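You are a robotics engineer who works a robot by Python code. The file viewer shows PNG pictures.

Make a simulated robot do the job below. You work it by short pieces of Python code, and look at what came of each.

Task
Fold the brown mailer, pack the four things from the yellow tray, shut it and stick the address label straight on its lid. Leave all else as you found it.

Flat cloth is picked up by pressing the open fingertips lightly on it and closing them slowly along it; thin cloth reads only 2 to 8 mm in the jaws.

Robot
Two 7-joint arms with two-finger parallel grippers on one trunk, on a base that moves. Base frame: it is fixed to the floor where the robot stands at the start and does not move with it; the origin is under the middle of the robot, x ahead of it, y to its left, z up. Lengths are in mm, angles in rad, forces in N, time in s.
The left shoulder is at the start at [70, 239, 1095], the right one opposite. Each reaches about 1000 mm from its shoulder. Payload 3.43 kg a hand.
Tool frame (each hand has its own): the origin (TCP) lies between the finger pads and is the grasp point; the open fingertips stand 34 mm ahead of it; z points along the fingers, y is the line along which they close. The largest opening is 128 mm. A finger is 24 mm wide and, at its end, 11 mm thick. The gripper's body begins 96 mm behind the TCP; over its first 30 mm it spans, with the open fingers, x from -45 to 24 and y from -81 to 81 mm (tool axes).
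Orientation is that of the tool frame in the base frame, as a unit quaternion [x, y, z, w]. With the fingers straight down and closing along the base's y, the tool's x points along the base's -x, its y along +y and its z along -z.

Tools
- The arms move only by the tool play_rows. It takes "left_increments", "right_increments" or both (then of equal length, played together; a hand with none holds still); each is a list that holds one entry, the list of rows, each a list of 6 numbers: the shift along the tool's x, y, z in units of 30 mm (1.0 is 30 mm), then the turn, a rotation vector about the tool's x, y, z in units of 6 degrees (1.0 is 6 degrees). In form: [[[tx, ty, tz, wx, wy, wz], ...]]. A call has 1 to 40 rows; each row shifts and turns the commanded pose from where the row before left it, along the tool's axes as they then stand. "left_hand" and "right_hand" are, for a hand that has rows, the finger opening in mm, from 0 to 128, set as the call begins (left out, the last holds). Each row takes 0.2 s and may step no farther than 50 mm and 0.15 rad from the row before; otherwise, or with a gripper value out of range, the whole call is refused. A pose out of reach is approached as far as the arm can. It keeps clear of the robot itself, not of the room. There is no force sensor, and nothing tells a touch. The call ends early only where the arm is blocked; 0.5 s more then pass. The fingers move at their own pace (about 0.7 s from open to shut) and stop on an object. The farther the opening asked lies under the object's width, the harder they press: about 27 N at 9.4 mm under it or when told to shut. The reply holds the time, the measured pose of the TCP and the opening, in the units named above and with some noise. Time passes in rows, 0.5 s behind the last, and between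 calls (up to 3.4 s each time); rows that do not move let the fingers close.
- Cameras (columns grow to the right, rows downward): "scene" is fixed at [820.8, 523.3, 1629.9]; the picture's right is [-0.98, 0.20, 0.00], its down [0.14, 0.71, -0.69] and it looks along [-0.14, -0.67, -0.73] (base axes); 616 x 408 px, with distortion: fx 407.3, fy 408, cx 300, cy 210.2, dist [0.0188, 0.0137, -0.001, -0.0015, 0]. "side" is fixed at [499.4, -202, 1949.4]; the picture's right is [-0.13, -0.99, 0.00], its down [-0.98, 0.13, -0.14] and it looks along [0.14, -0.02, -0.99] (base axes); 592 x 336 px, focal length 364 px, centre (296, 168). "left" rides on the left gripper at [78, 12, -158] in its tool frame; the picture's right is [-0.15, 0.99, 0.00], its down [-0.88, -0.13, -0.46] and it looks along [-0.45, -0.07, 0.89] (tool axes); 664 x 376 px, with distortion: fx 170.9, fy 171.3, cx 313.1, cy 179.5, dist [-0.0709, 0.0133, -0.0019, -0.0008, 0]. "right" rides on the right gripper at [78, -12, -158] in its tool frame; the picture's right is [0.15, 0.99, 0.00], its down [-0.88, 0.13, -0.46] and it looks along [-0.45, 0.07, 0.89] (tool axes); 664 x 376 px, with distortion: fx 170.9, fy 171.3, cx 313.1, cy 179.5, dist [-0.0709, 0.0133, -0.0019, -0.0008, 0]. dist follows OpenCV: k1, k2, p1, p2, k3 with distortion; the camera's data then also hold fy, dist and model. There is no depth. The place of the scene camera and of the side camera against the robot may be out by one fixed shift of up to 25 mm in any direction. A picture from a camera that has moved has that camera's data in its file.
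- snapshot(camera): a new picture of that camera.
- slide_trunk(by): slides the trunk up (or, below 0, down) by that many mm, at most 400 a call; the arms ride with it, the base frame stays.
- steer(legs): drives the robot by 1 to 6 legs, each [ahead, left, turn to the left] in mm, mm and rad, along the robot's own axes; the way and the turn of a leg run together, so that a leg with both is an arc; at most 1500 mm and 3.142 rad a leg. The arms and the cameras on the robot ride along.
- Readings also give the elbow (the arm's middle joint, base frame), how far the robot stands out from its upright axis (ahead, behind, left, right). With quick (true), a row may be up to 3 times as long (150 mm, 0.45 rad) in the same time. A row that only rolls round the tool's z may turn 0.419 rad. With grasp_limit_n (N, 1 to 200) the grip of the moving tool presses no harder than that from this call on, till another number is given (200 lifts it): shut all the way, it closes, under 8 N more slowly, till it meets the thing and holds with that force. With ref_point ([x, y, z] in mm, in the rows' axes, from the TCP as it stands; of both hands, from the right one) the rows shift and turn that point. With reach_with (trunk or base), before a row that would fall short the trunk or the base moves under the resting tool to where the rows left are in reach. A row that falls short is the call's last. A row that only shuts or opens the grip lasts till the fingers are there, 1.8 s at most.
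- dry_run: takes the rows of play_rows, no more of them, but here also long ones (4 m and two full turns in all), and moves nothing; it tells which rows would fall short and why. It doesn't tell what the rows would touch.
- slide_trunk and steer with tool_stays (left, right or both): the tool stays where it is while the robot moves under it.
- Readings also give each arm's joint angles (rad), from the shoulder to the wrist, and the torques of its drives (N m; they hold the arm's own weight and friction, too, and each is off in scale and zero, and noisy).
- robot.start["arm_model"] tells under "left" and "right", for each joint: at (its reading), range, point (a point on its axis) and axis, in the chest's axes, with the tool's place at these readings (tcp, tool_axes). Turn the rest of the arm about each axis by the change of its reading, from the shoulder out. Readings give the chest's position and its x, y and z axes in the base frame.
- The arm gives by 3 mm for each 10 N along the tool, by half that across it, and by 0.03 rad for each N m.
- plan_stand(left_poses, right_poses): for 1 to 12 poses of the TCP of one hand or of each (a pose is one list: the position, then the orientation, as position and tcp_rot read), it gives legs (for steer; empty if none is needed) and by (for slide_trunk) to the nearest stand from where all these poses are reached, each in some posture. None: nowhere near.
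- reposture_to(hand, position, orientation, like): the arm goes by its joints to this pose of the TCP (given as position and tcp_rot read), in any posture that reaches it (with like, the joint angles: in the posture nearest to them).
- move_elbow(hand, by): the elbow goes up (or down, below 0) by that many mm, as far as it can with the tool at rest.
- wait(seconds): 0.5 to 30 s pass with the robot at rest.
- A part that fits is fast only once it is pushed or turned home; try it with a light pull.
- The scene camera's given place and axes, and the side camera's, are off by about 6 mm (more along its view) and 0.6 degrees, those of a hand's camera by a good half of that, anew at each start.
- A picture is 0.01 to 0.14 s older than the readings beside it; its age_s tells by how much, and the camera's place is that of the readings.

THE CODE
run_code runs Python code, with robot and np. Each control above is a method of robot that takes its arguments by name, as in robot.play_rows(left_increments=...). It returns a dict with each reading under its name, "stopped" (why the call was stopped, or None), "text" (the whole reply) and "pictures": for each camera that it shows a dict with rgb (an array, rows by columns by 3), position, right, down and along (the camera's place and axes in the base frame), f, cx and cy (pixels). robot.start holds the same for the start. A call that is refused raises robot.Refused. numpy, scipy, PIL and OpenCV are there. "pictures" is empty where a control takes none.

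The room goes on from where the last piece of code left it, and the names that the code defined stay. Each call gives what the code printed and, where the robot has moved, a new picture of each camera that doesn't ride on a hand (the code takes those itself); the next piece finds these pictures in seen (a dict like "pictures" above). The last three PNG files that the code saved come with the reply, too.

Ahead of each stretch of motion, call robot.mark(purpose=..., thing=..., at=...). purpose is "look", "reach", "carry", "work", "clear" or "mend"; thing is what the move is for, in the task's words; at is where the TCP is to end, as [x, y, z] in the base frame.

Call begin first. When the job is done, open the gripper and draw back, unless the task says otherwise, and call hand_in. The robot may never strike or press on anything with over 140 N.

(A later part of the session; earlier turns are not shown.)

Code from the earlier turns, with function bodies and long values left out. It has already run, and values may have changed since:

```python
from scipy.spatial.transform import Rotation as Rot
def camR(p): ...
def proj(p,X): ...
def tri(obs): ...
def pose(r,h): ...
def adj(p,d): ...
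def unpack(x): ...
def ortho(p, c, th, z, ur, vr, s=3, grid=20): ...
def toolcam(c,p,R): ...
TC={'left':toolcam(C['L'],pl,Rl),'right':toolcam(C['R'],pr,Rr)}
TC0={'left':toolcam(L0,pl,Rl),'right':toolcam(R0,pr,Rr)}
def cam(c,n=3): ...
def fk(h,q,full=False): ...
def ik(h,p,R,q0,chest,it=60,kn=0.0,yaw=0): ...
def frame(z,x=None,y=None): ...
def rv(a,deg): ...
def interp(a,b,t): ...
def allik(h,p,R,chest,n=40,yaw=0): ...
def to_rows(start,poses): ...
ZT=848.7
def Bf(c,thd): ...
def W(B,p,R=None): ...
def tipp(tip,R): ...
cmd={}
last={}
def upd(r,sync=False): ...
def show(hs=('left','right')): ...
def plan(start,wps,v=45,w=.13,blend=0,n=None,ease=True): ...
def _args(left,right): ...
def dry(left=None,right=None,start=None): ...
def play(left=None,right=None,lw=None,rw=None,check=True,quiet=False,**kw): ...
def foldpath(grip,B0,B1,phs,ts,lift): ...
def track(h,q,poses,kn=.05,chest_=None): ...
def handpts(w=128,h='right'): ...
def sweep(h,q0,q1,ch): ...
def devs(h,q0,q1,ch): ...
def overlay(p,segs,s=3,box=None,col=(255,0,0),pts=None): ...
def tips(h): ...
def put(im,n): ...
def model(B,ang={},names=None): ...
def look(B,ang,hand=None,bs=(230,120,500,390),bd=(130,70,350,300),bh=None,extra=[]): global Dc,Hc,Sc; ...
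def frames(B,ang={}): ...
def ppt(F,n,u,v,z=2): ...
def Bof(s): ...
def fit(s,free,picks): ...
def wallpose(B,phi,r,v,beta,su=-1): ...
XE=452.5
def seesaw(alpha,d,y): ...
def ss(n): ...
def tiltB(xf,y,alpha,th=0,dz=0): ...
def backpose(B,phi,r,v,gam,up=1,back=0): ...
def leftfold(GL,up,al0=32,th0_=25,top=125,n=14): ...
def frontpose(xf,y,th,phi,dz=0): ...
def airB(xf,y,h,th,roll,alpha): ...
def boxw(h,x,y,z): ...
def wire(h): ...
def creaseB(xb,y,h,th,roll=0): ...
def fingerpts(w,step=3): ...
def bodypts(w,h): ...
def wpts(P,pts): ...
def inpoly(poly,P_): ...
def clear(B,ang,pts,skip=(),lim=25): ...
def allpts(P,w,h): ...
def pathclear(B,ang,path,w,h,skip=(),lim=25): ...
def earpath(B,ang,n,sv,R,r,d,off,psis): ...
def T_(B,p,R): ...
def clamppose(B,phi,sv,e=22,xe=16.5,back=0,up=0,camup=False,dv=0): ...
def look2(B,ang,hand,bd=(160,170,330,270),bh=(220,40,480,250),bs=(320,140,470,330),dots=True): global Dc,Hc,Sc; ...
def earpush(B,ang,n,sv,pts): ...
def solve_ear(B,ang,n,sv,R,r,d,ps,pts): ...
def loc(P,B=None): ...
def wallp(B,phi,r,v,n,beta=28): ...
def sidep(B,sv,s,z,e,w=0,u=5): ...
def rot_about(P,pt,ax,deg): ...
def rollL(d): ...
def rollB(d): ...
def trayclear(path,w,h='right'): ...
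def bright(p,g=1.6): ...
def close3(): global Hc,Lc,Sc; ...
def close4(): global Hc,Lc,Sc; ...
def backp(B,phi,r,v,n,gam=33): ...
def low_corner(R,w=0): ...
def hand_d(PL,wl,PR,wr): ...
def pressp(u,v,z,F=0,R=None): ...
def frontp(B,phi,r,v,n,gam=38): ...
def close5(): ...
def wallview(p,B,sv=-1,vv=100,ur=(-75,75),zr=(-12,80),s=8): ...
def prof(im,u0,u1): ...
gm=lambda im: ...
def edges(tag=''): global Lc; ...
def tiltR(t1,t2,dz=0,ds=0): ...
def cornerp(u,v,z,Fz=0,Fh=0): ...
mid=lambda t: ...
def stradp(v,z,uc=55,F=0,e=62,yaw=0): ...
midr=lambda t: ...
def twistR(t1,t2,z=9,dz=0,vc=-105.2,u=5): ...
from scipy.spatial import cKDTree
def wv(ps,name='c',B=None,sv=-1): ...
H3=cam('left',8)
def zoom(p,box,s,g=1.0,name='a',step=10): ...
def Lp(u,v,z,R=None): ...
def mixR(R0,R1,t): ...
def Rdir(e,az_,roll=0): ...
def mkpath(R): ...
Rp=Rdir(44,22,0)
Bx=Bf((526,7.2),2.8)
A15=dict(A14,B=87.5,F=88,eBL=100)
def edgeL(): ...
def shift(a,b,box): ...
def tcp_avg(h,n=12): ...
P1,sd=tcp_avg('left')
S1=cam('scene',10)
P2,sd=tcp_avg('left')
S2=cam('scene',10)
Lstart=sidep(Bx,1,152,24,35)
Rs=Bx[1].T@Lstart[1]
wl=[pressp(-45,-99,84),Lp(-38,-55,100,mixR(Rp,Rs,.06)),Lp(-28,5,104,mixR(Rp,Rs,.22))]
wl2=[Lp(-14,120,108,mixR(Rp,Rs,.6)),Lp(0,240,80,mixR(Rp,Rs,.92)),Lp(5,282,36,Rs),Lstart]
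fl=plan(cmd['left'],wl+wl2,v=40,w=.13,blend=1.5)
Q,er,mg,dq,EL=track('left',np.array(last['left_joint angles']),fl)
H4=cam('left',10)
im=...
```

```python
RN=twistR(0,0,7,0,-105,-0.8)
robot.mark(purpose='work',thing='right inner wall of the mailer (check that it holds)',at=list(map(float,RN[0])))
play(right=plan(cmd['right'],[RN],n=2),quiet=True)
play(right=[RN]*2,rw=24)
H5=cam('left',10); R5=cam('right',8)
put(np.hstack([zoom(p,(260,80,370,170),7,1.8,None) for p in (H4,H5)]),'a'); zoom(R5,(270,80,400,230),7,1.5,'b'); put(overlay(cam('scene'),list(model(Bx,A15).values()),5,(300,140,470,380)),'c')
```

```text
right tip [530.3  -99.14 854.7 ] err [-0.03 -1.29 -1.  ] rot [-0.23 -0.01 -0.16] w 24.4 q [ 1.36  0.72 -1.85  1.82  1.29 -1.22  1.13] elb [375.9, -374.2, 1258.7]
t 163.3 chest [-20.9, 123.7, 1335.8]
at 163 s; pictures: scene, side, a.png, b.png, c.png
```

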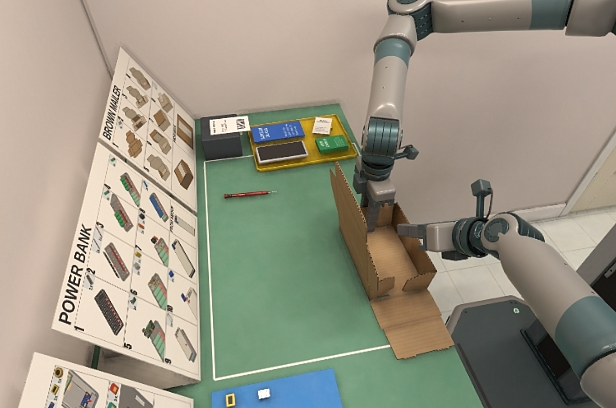

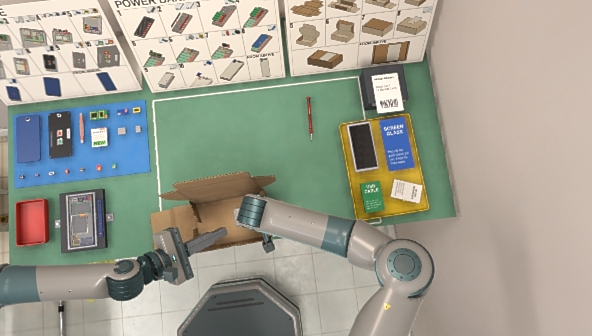

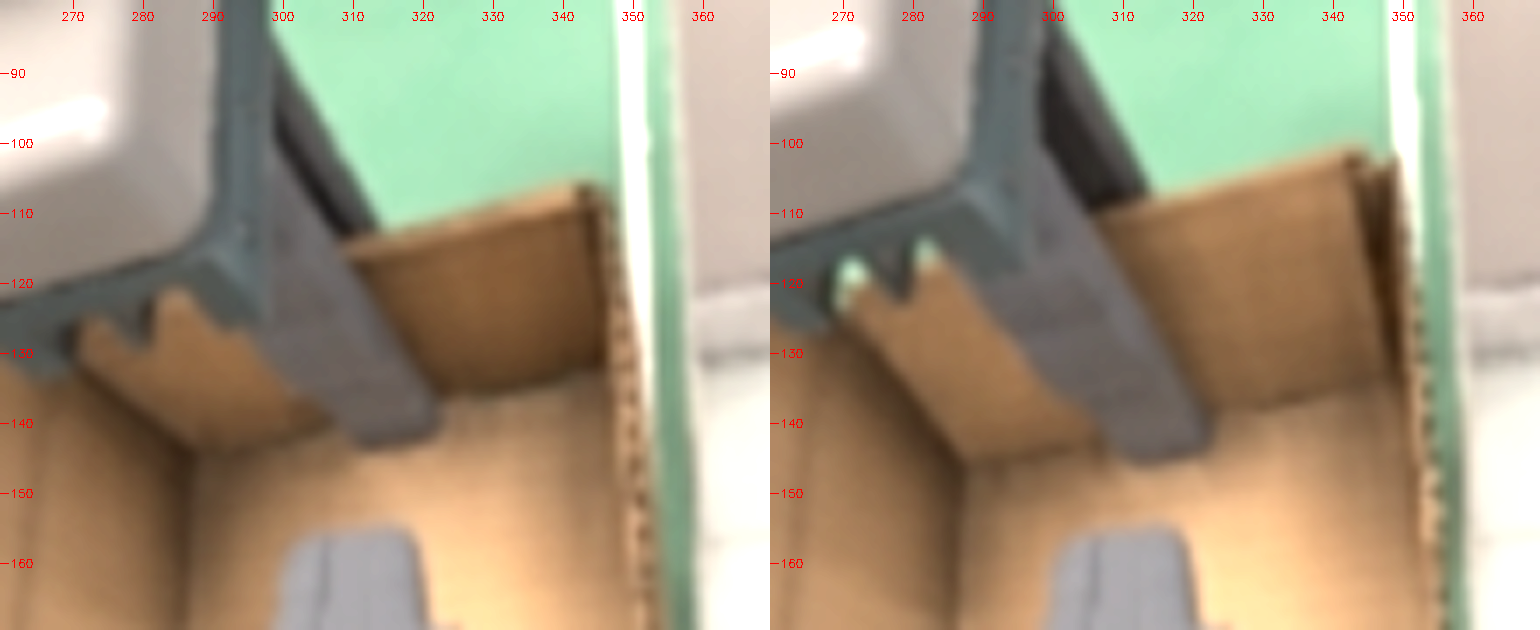

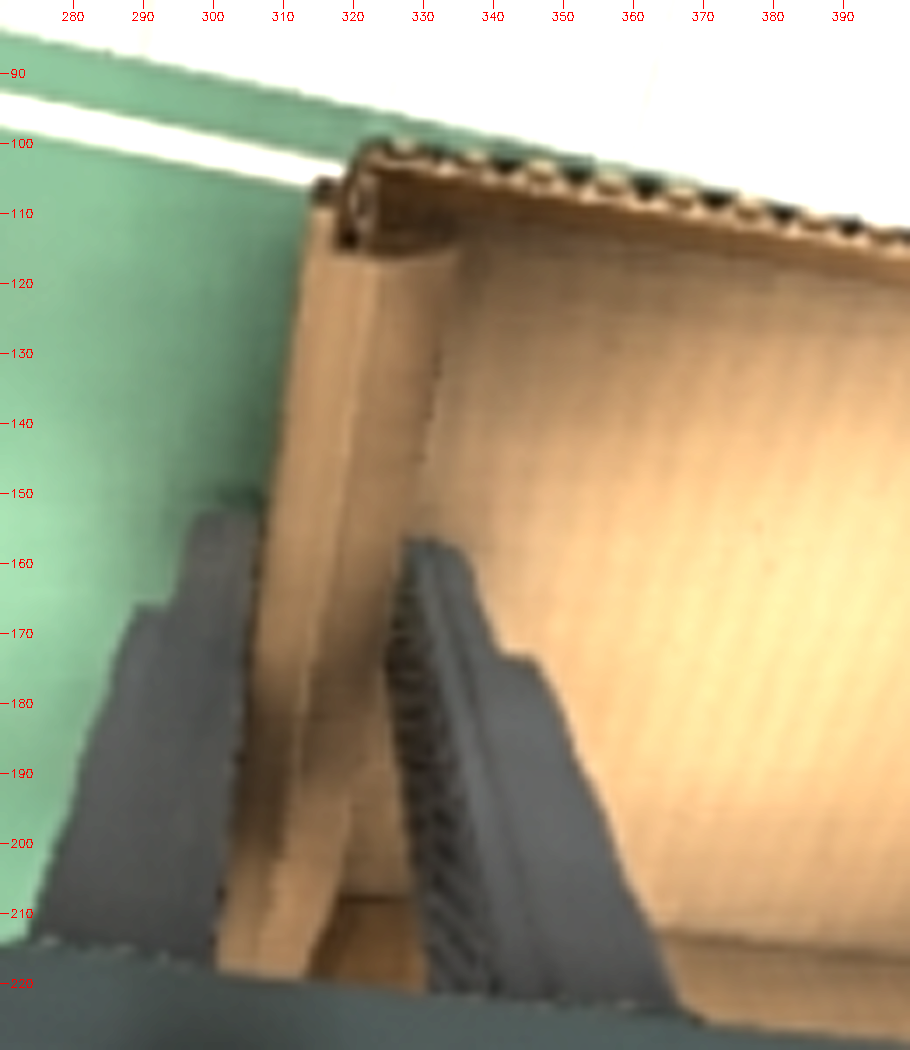

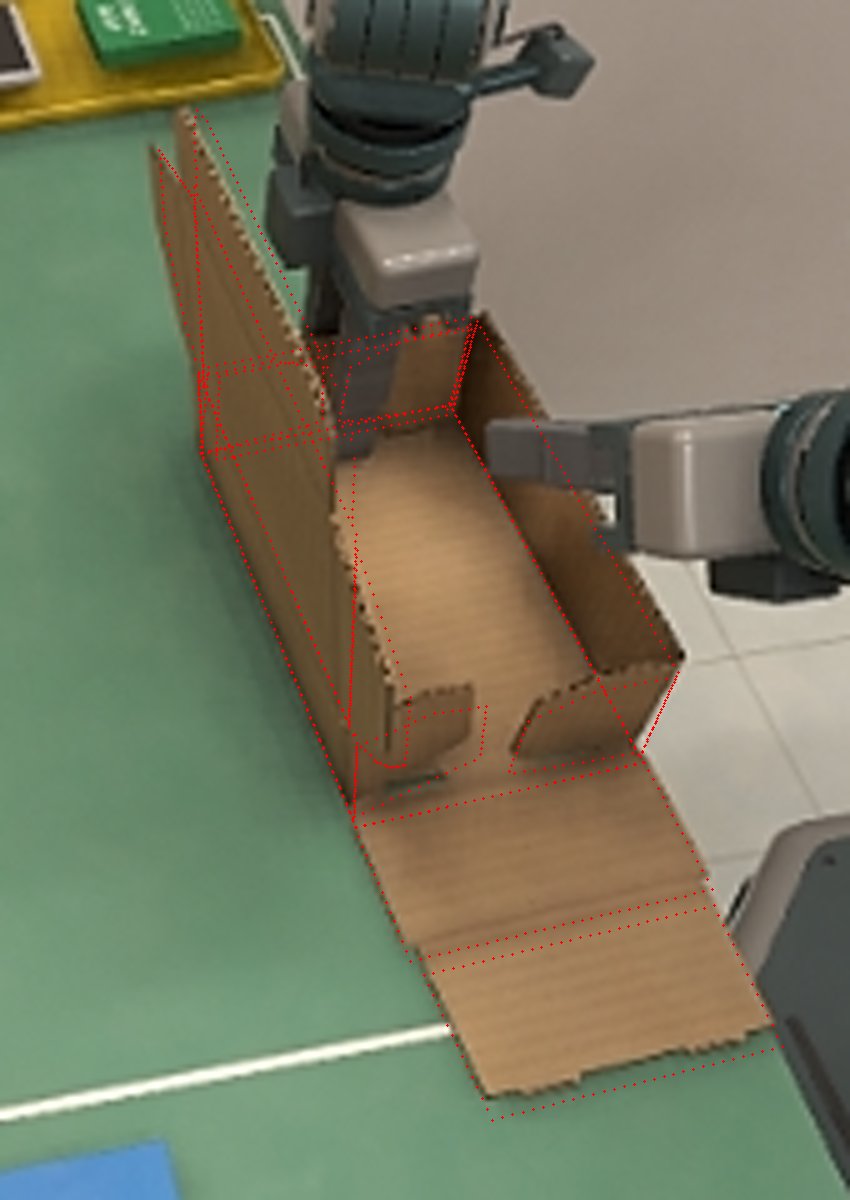

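```python
Bt=Bf((527.5,-0.5),2.8)
look(Bt,dict(A15,B=83,F=83),None)
zoom(cam('right',8),(280,60,560,300),5,1.3,'c');
```

```text
at 163 s; pictures: a.png, b.png, c.png
```

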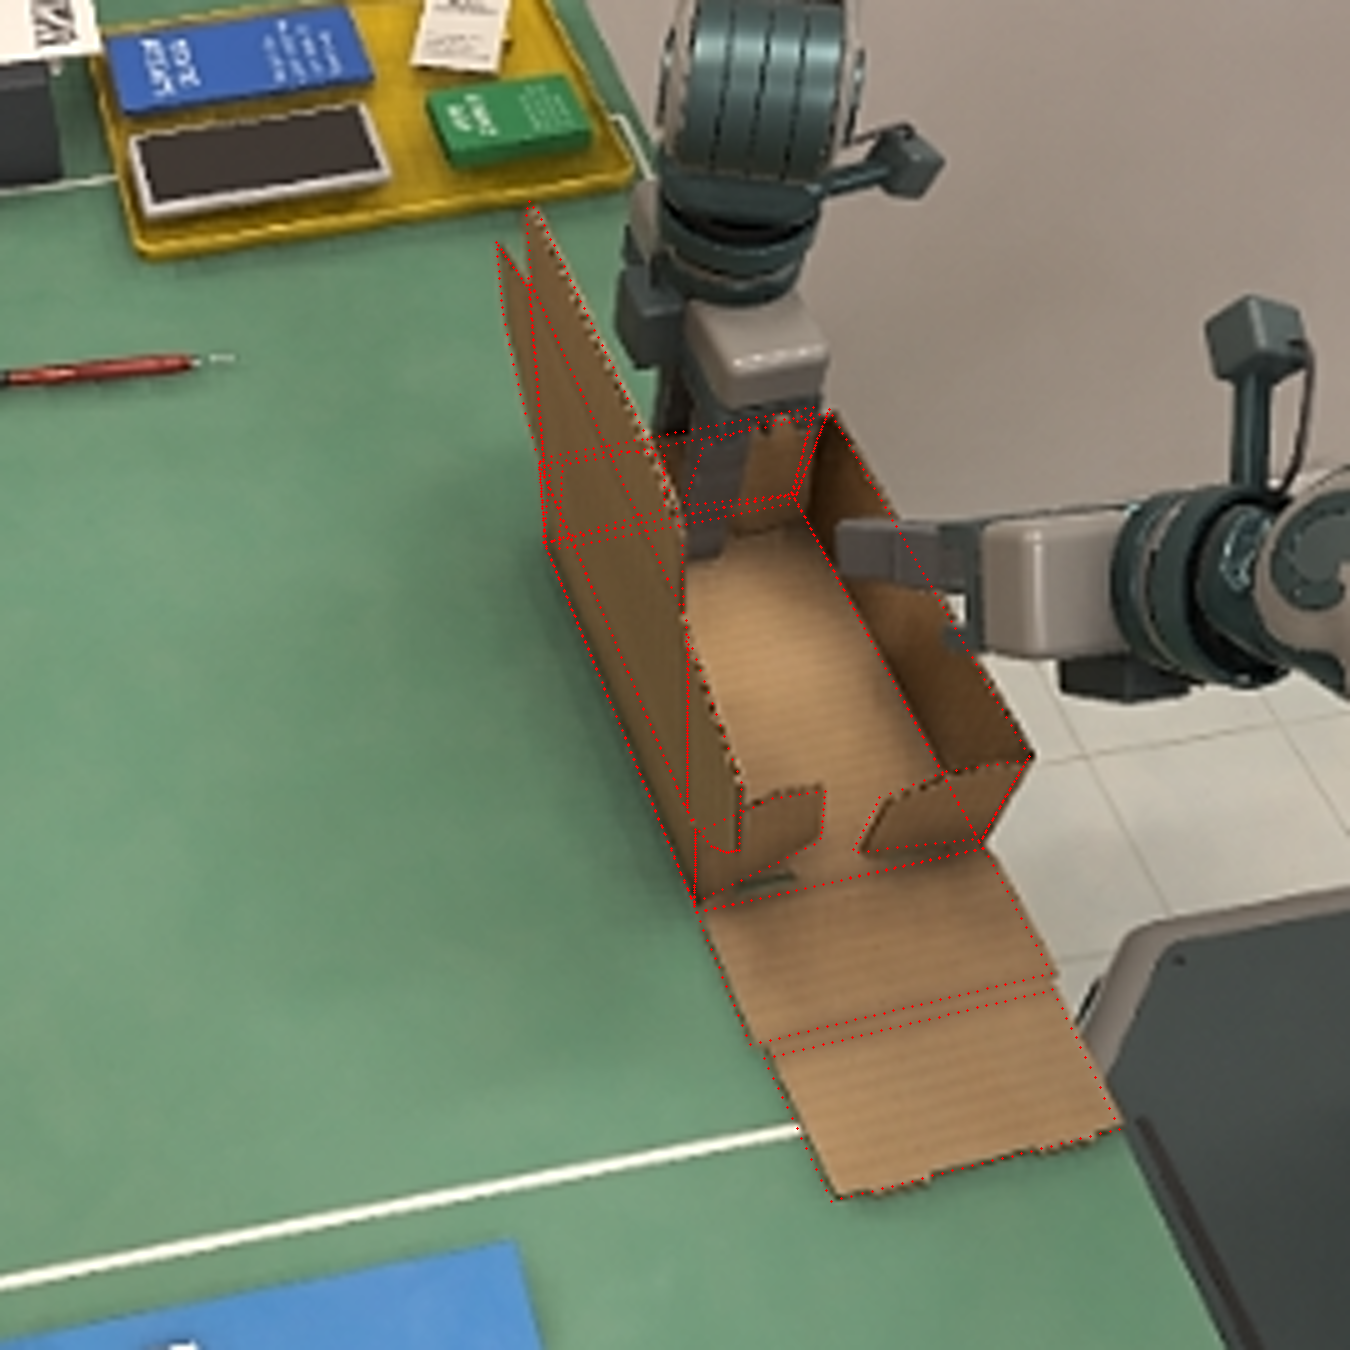

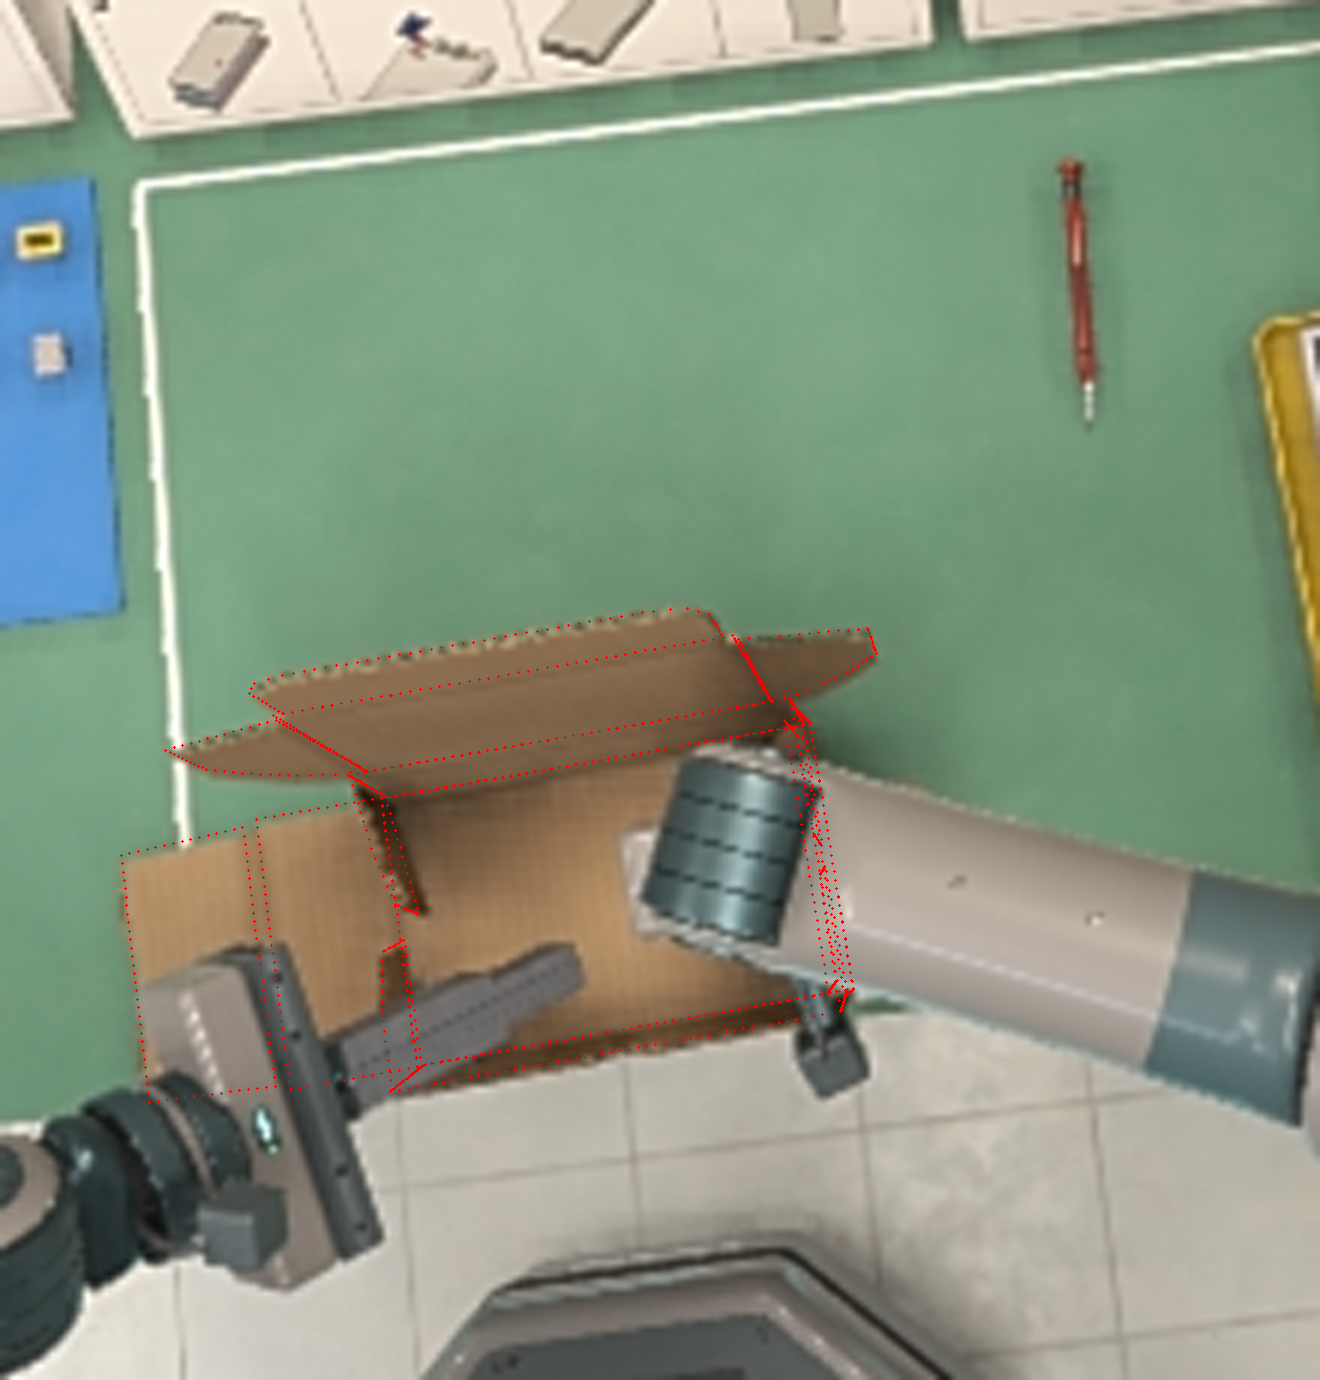

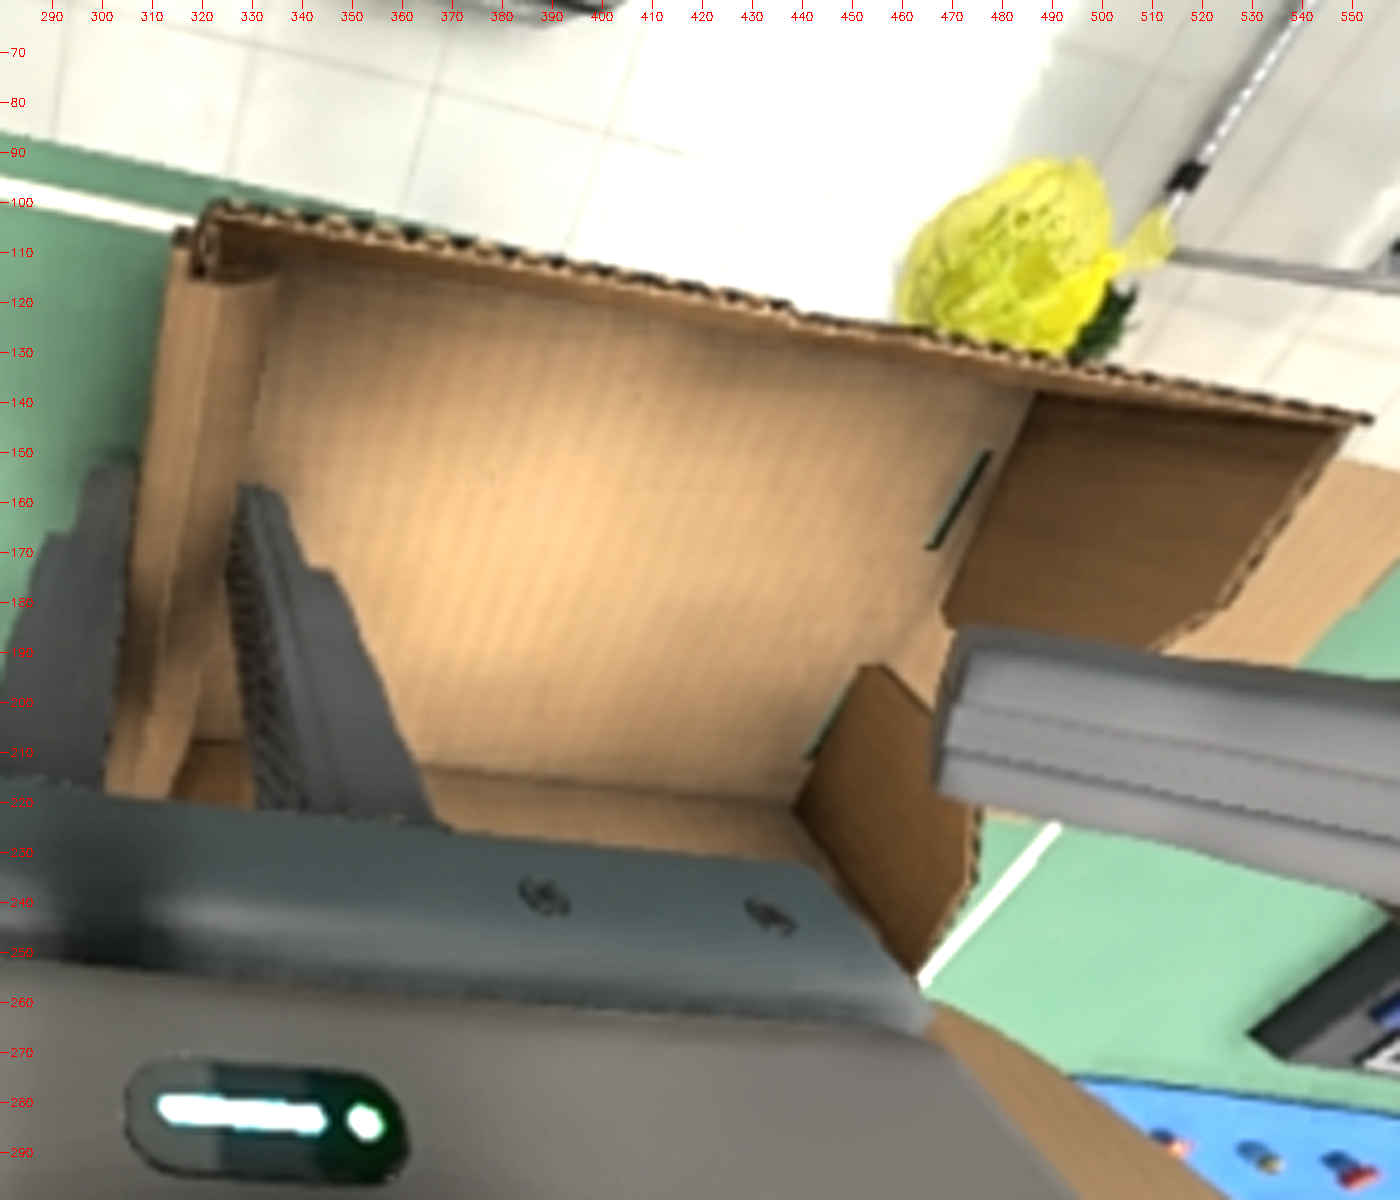

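```python
Bx=Bf((527.5,-0.5),2.8); A16=dict(A15,B=83,F=83)
PRm=pose(last,'right'); print('R',loc(PRm))
trR=cKDTree(np.vstack([allpts(twistR(t,0,7,0,-104.4,-2),w_,'right') for t,w_ in((3,11),(-3,11))]+[allpts(PRm,24,'right')]))
def camof(P,h='left',base=None):
    q=dict(base or H5); q['position']=P[0]+P[1]@TC[h][0]; q['right'],q['down'],q['along']=TC[h][1]@P[1].T; return q
def pose_from_cam(c,R,h='left'): return W(Bx,np.array(c,float)-R@TC[h][0],R)
bp=np.vstack([fingerpts(0,8),bodypts(0,'left'),[[x,12,-172] for x in (40,50,60)]])
def tabclear(X):
    d=np.hypot(np.maximum(XE-X[:,0],0),np.maximum(X[:,2]-ZT,0)); return d.min()
tab=W(Bx,[-35,-101,3]); res=[]
for yaw in(-40,-20,0,20):
  for pit in(-20,-10,0,10,20):
    for rol in(0,15,30,45,60):
      # yaw about vertical, pitch: fingers toward robot, rol: fingers toward the right wall
      R=rv([0,0,1],yaw)@rv([1,0,0],-rol)@rv([0,1,0],pit)@frame([0,0,-1],x=[1,0,0])
      for cu in(-35,-20,-5):
        for cv in(-40,-20,0,20):
          for cz in(85,100,115):
            P=pose_from_cam([cu,cv,cz],R); q=camof(P); uv=proj(q,np.array([tab,W(Bx,[-15,-101,3]),W(Bx,[-55,-101,3])]))
            if (uv[:,0]<25).any() or (uv[:,0]>640).any() or (uv[:,1]<10).any() or (uv[:,1]>200).any(): continue
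            X=wpts(P,bp)
            if tabclear(X)<9 or trR.query(X)[0].min()<14: continue
            c=clear(Bx,A16,X,lim=9); c.pop('table',None)
            if c: continue
            rz=np.linalg.norm(np.diff(proj(q,np.array([tab,tab+[0,0,1]])),axis=0)); ry=np.linalg.norm(np.diff(proj(q,np.array([tab,tab+[0,1,0]])),axis=0))
            res.append((round(np.sqrt(rz*ry),2),round(rz,2),round(ry,2),yaw,pit,rol,cu,cv,cz,tuple(np.round(uv[0]))))
res.sort(reverse=True); print(len(res))
for r in res[:25]: print(tuple(map(float,r[:9])),tuple(map(float,r[9])))
```

```text
R [ -2.  -98.7   6. ]
84
(2.02, 2.11, 1.95, 0.0, 0.0, 0.0, -35.0, 0.0, 100.0) (508.0, 65.0)
(1.81, 1.92, 1.71, 0.0, 0.0, 0.0, -35.0, 20.0, 115.0) (516.0, 64.0)
(1.58, 1.52, 1.64, 0.0, 0.0, 0.0, -35.0, 0.0, 115.0) (482.0, 69.0)
(1.53, 1.54, 1.52, 0.0, 0.0, 15.0, -35.0, -20.0, 85.0) (420.0, 77.0)
(1.52, 1.71, 1.36, 0.0, 0.0, 15.0, -35.0, 0.0, 85.0) (449.0, 74.0)
(1.51, 1.87, 1.22, 0.0, 0.0, 15.0, -35.0, 20.0, 85.0) (475.0, 70.0)
(1.43, 1.13, 1.82, 20.0, 20.0, 60.0, -35.0, -40.0, 100.0) (205.0, 84.0)
(1.42, 1.22, 1.65, 20.0, 20.0, 45.0, -35.0, -40.0, 85.0) (274.0, 69.0)
(1.29, 1.45, 1.14, 0.0, 0.0, 15.0, -35.0, 20.0, 100.0) (451.0, 73.0)
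(1.29, 1.33, 1.25, 0.0, 0.0, 15.0, -35.0, 0.0, 100.0) (427.0, 76.0)
(1.27, 1.26, 1.28, 20.0, 20.0, 30.0, -35.0, -20.0, 85.0) (354.0, 65.0)
(1.27, 1.0, 1.61, 0.0, 0.0, 60.0, -35.0, -40.0, 100.0) (219.0, 110.0)
(1.26, 1.26, 1.26, 0.0, 0.0, 30.0, -35.0, -20.0, 85.0) (362.0, 85.0)
(1.26, 1.21, 1.31, 20.0, 20.0, 0.0, -35.0, 0.0, 115.0) (467.0, 60.0)
(1.25, 1.32, 1.18, 20.0, 20.0, 0.0, -35.0, 20.0, 115.0) (491.0, 69.0)
(1.23, 1.22, 1.25, 20.0, 20.0, 45.0, -35.0, -20.0, 85.0) (303.0, 72.0)
(1.23, 1.13, 1.34, 20.0, 20.0, 15.0, -35.0, -20.0, 100.0) (392.0, 57.0)
(1.22, 1.11, 1.35, 20.0, 20.0, 60.0, -35.0, -20.0, 100.0) (236.0, 84.0)
(1.22, 1.11, 1.34, 0.0, 10.0, 60.0, -35.0, -20.0, 100.0) (235.0, 69.0)
(1.18, 1.32, 1.06, 0.0, 0.0, 30.0, -35.0, 0.0, 85.0) (385.0, 82.0)
(1.17, 1.2, 1.14, 20.0, 20.0, 15.0, -35.0, 0.0, 100.0) (416.0, 64.0)
(1.15, 1.05, 1.26, 0.0, 10.0, 45.0, -35.0, -20.0, 100.0) (289.0, 58.0)
(1.14, 1.26, 1.02, 20.0, 20.0, 30.0, -35.0, 0.0, 85.0) (376.0, 69.0)
(1.14, 1.04, 1.25, 20.0, 20.0, 45.0, -35.0, -20.0, 100.0) (286.0, 70.0)
(1.14, 1.04, 1.25, 20.0, 20.0, 30.0, -35.0, -20.0, 100.0) (337.0, 61.0)
at 163 s; pictures: none, as the robot has not moved
```

```python
def lookR(yaw,pit,rol): return rv([0,0,1],yaw)@rv([1,0,0],-rol)@rv([0,1,0],pit)@frame([0,0,-1],x=[1,0,0])
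for yaw,pit,rol,c in[(0,0,0,(-35,0,100)),(0,0,0,(-35,-8,92)),(-5,0,5,(-37,-12,90)),(0,0,6,(-34,-14,88)),(-8,0,6,(-40,-14,88)),(0,0,10,(-34,-20,88))]:
    P=pose_from_cam(c,lookR(yaw,pit,rol)); q=camof(P); X=wpts(P,bp)
    rz=np.linalg.norm(np.diff(proj(q,np.array([tab,tab+[0,0,1]])),axis=0)); ry=np.linalg.norm(np.diff(proj(q,np.array([tab,tab+[0,1,0]])),axis=0))
    print(yaw,pit,rol,c,np.round([rz,ry],2),np.round(proj(q,np.array([tab,W(Bx,[-15,-101,3]),W(Bx,[-61,-101,66])]))).tolist(),round(tabclear(X),1),round(trR.query(X)[0].min(),1),clear(Bx,A16,X,lim=20),loc(P))
PK=pose_from_cam((-35,-10,90),lookR(0,0,4))
Rk_=Bx[1].T@PK[1]; Rc_=Bx[1].T@cmd['left'][1]
wk=[Lp(-90,20,108,mixR(Rc_,Rk_,.45)),Lp(-122,4,60,mixR(Rc_,Rk_,.85)),(PK[0]+W(Bx,[-6,6,70])-Bx[0],PK[1]),PK]
pk=plan(cmd['left'],wk,v=36,w=.13,blend=1.5)
Q,er,mg,dq,EL=track('left',np.array(last['left_joint angles']),pk); print(np.round(Q,2),er,mg); print(dry(left=pk))
for p in pk:
    X=wpts(p,bp); print(loc(p),round(tabclear(X)),round(trR.query(X)[0].min()),clear(Bx,A16,X,lim=20))
```

```text
0 0 0 (-35, 0, 100) [2.11 1.95] [[508.0, 65.0], [526.0, 12.0], [1018.0, 134.0]] 22.2 21.9 {'F': 13.1} [-109.5   13.2  -85.6]
0 0 0 (-35, -8, 92) [2.31 2.12] [[509.0, 65.0], [529.0, 6.0], [1399.0, 159.0]] 21.8 17.4 {'F': 12.7} [-109.5    5.2  -93.6]
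-5 0 5 (-37, -12, 90) [2.12 1.98] [[478.0, 47.0], [488.0, -12.0], [1090.0, 70.0]] 23.0 17.8 {'F': 9.4} [-111.5   -8.5  -96.1]
0 0 6 (-34, -14, 88) [1.85 1.76] [[468.0, 73.0], [478.0, 22.0], [799.0, 168.0]] 19.8 16.7 {'F': 11.6} [-108.5  -20.2  -98. ]
-8 0 6 (-40, -14, 88) [2.33 2.12] [[474.0, 28.0], [482.0, -37.0], [1461.0, -67.0]] 24.7 16.4 {'F': 8.8} [-114.7   -9.8  -98. ]
0 0 10 (-34, -20, 88) [1.59 1.63] [[438.0, 77.0], [444.0, 29.0], [638.0, 167.0]] 19.0 13.8 {'F': 11.4} [-108.5  -39.2  -97.1]
[[ 1.23  0.45 -1.79  2.06 -2.62  0.71  0.52]
 [ 1.18  0.45 -1.72  2.09 -2.59  0.82  0.54]
 [ 1.14  0.42 -1.66  2.13 -2.58  0.97  0.63]
 [ 1.11  0.39 -1.62  2.15 -2.56  1.11  0.72]
 [ 1.09  0.35 -1.58  2.17 -2.54  1.24  0.83]
 [ 1.09  0.31 -1.56  2.19 -2.5   1.35  0.95]
 [ 1.09  0.27 -1.55  2.19 -2.46  1.44  1.07]
 [ 1.09  0.23 -1.55  2.16 -2.42  1.5   1.18]
 [ 1.09  0.19 -1.55  2.12 -2.37  1.54  1.29]
 [ 1.1   0.16 -1.56  2.07 -2.32  1.57  1.39]
 [ 1.1   0.12 -1.56  2.02 -2.26  1.59  1.5 ]
 [ 1.11  0.09 -1.57  1.97 -2.2   1.6   1.59]
 [ 1.1   0.07 -1.59  1.89 -2.16  1.57  1.66]
 [ 1.07  0.05 -1.62  1.78 -2.14  1.52  1.69]
 [ 1.04  0.04 -1.65  1.68 -2.13  1.47  1.7 ]
 [ 1.01  0.02 -1.68  1.59 -2.14  1.41  1.68]
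 [ 0.99  0.01 -1.71  1.53 -2.15  1.36  1.66]
 [ 0.98  0.   -1.73  1.5  -2.16  1.33  1.65]] 4.159803021628036e-05 0.24727202661756786
every row is in reach
[-33.1   7.6 103.8] 93 44 {}
[-39.2   8.9 104.3] 94 45 {}
[-48.5  10.9 104.9] 95 49 {}
[-58.   13.  105.6] 97 55 {}
[-67.9  15.2 106.3] 99 61 {}
[-78.   17.4 107.1] 100 69 {}
[-87.7  19.1 106.7] 101 77 {}
[-94.5  17.7 100.4] 97 84 {}
[-100.    14.9   91.4] 90 77 {}
[-105.8   12.1   82.6] 85 63 {}
[-111.8    9.1   73.9] 79 51 {}
[-118.     6.    65.2] 72 43 {}
[-120.5    2.6   43.4] 54 37 {}
[-118.1   -0.5    8.5] 32 21 {}
[-115.4   -3.7  -26.3] 28 18 {}
[-112.5   -6.8  -61.2] 24 18 {'F': 15.4}
[-110.5   -8.8  -84.6] 22 16 {'F': 13.4}
[-109.5   -9.7  -96.1] 21 18 {'F': 12.5}
at 163 s; pictures: scene, side
```

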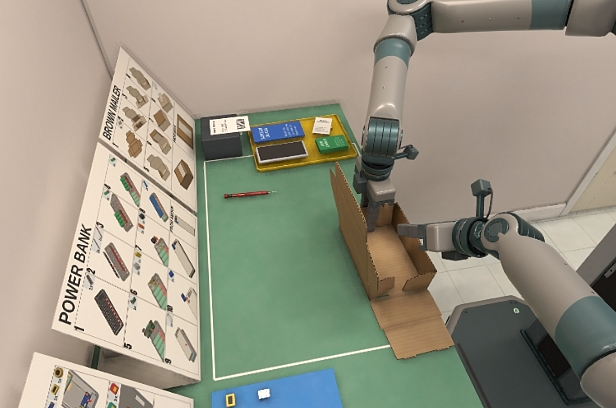

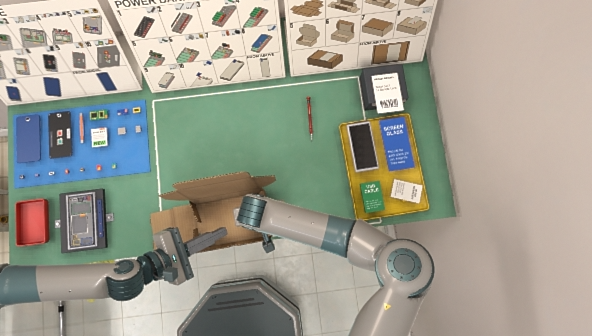

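```python
PK=pose_from_cam((-35,-4,95),lookR(0,0,2)); Rk_=Bx[1].T@PK[1]
wk=[Lp(-90,22,108,mixR(Rc_,Rk_,.45)),Lp(-122,12,60,mixR(Rc_,Rk_,.85)),(PK[0]+W(Bx,[-6,8,70])-Bx[0],PK[1]),PK]
pk=plan(cmd['left'],wk,v=36,w=.13,blend=1.5)
robot.mark(purpose='look',thing='tab and slot of the right inner wall',at=list(map(float,PK[0])))
play(left=pk)
K0=cam('left',12); zoom(K0,(380,0,664,200),5,2.0,'a'); put(overlay(bright(K0),list(model(Bx,A16).values()),2),'b')
```

```text
left tip [418.16   0.58 758.92] err [0.09 3.52 1.18] rot [ 0.29 -0.17  0.07] w 0.1 q [ 0.9   0.03 -1.59  1.55 -2.25  1.49  1.59] elb [378.1, 344.0, 1068.2]
t 167.4 chest [-20.2, 124.1, 1333.6]
at 167 s; pictures: scene, side, a.png, b.png
```

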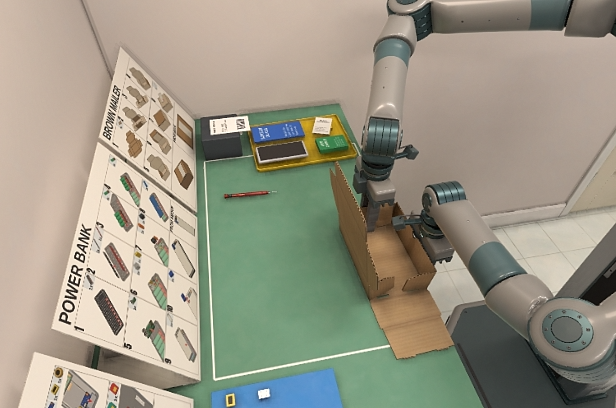

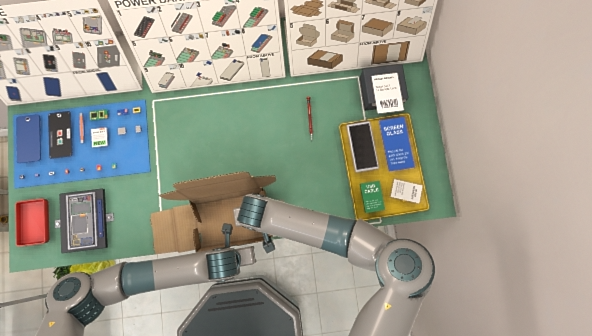

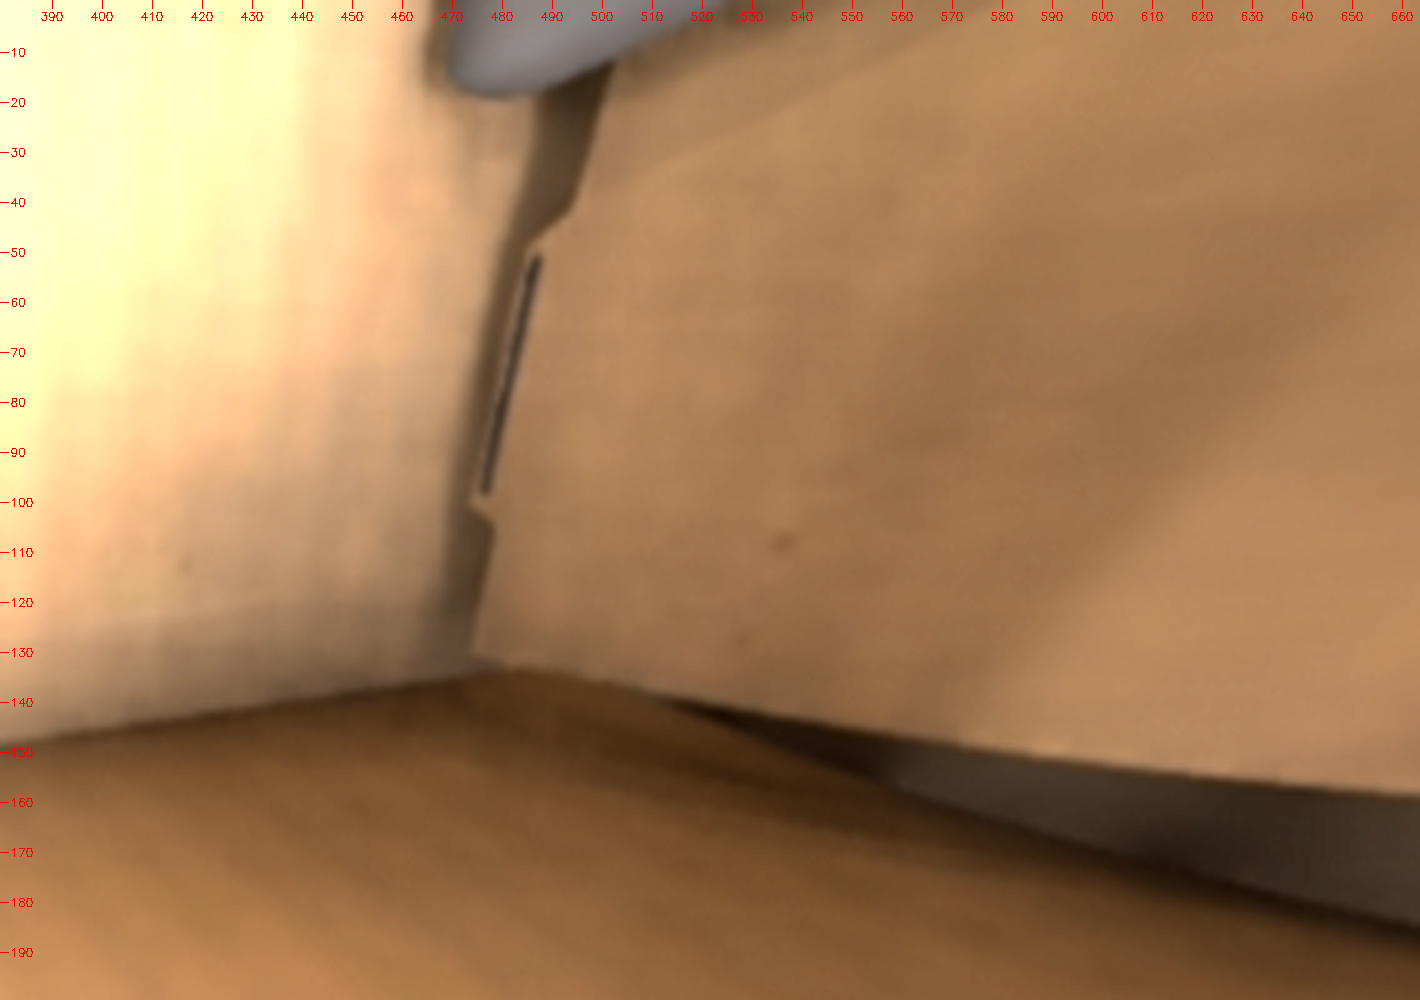

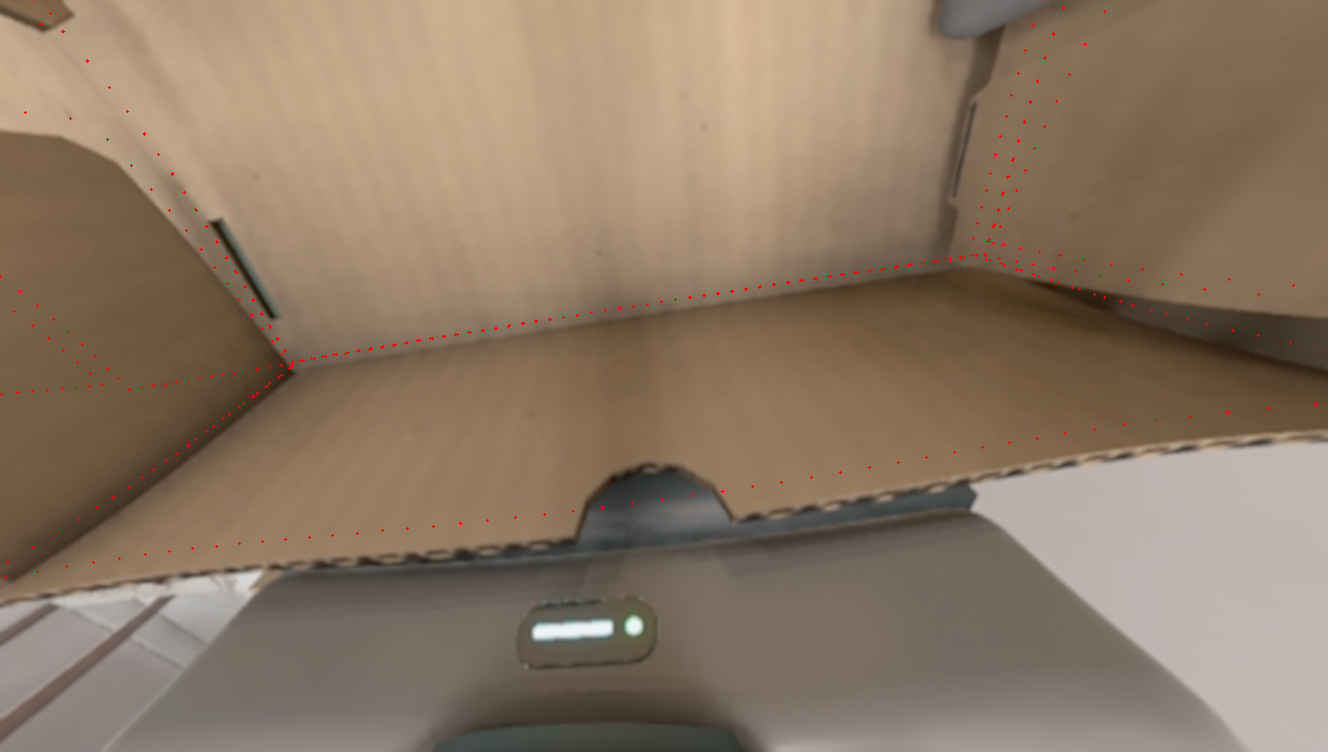

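```python
KS=[K0]
def kview(ps,name='a',box=(455,15,535,140),s=6,g=2.2): put(np.hstack([zoom(p,box,s,g,None) for p in ps]),name)
robot.mark(purpose='mend',thing='right inner wall of the mailer',at=list(map(float,twistR(0,0,9,0,-105,-2)[0])))
play(right=plan(cmd['right'],[twistR(0,0,9,0,-100.7,-2)],n=2),rw=17,grasp_limit_n=200); KS.append(cam('left',8))
play(right=plan(cmd['right'],[twistR(0,0,10,0,-102.8,-2)],n=2),rw=12.5); KS.append(cam('left',8))
kview(KS)
```

```text
right tip [ 529.7  -101.47  857.3 ] err [-0.72 -0.22 -0.4 ] rot [-0.11 -0.   -0.05] w 17.1 q [ 1.36  0.73 -1.85  1.83  1.29 -1.22  1.13] elb [373.3, -377.9, 1255.1]
t 168.7 chest [-20.1, 124.1, 1333.5]
right tip [ 530.83 -104.07  858.1 ] err [ 0.38 -0.73 -0.6 ] rot [-0.12  0.11 -0.05] w 12.7 q [ 1.36  0.73 -1.84  1.83  1.3  -1.22  1.12] elb [375.1, -376.4, 1257.9]
t 169.6 chest [-20.2, 124.1, 1333.5]
at 170 s; pictures: scene, side, a.png
```

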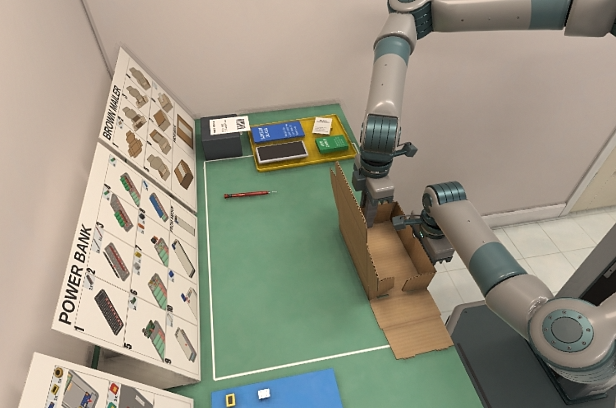

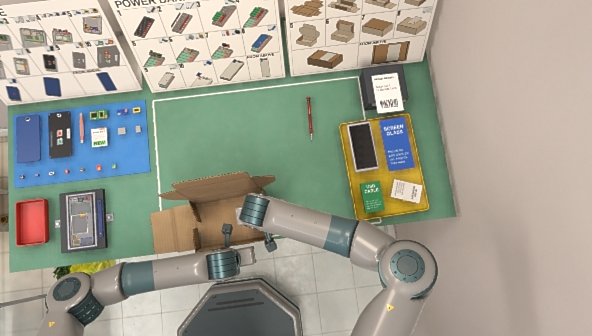

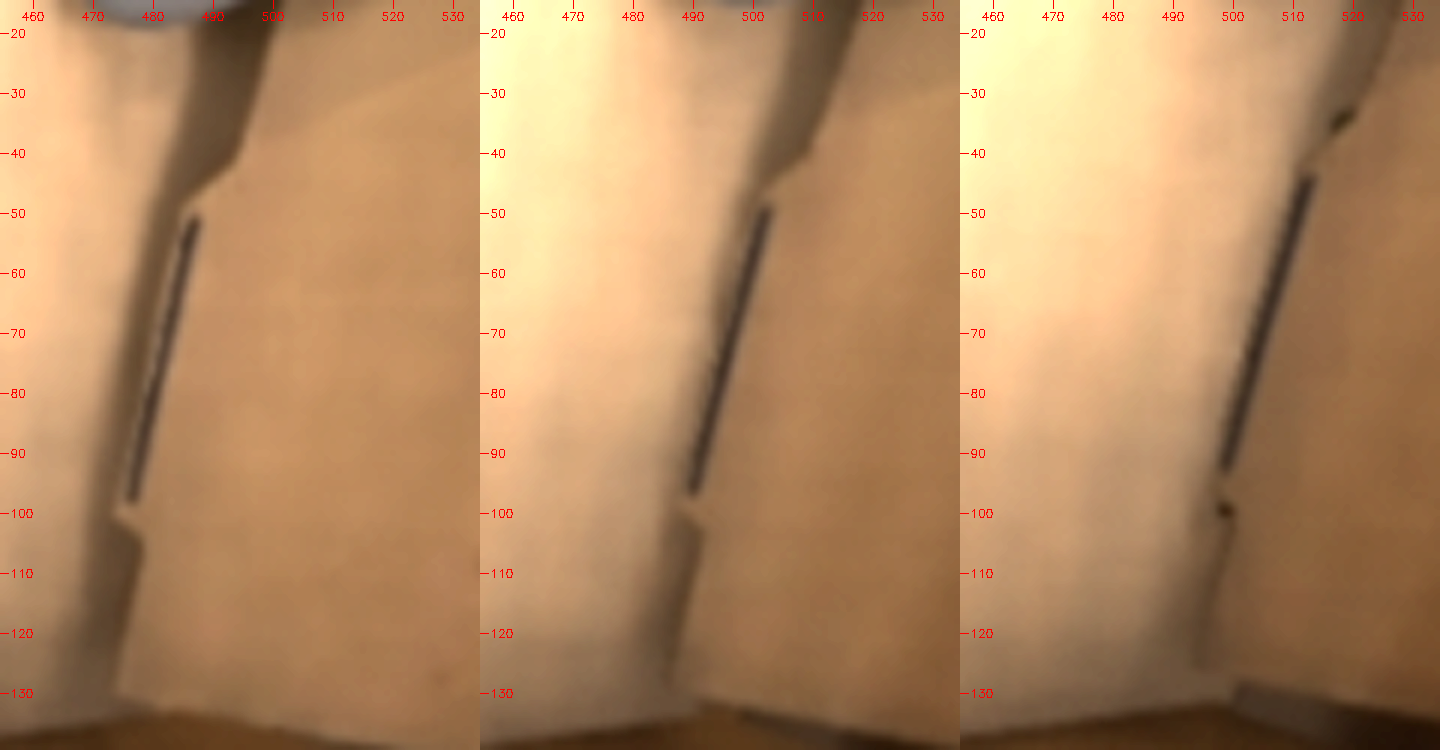

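```python
play(right=plan(cmd['right'],[twistR(0,0,9.5,0,-104.3,-2)],n=2),rw=0); KS.append(cam('left',8))
play(right=plan(cmd['right'],[twistR(1.5,1.5,9,0,-104.3,-2)],n=4,ease=False)); KS.append(cam('left',8))
kview(KS[2:],box=(480,15,550,140),s=7)
```

```text
right tip [ 529.37 -105.87  857.5 ] err [-1.1  -1.03 -0.7 ] rot [-0.12  0.23 -0.16] w 8.6 q [ 1.36  0.73 -1.85  1.83  1.3  -1.22  1.12] elb [373.4, -375.8, 1256.1]
t 175.1 chest [-20.1, 124.2, 1333.5]
right tip [ 529.96 -106.12  859.12] err [-0.8  -0.33  1.41] rot [ 1.28 -0.13 -0.05] w 8.9 q [ 1.37  0.72 -1.85  1.83  1.28 -1.24  1.14] elb [377.2, -371.7, 1256.2]
t 176.0 chest [-20.6, 124.0, 1333.6]
at 176 s; pictures: scene, side, a.png
```

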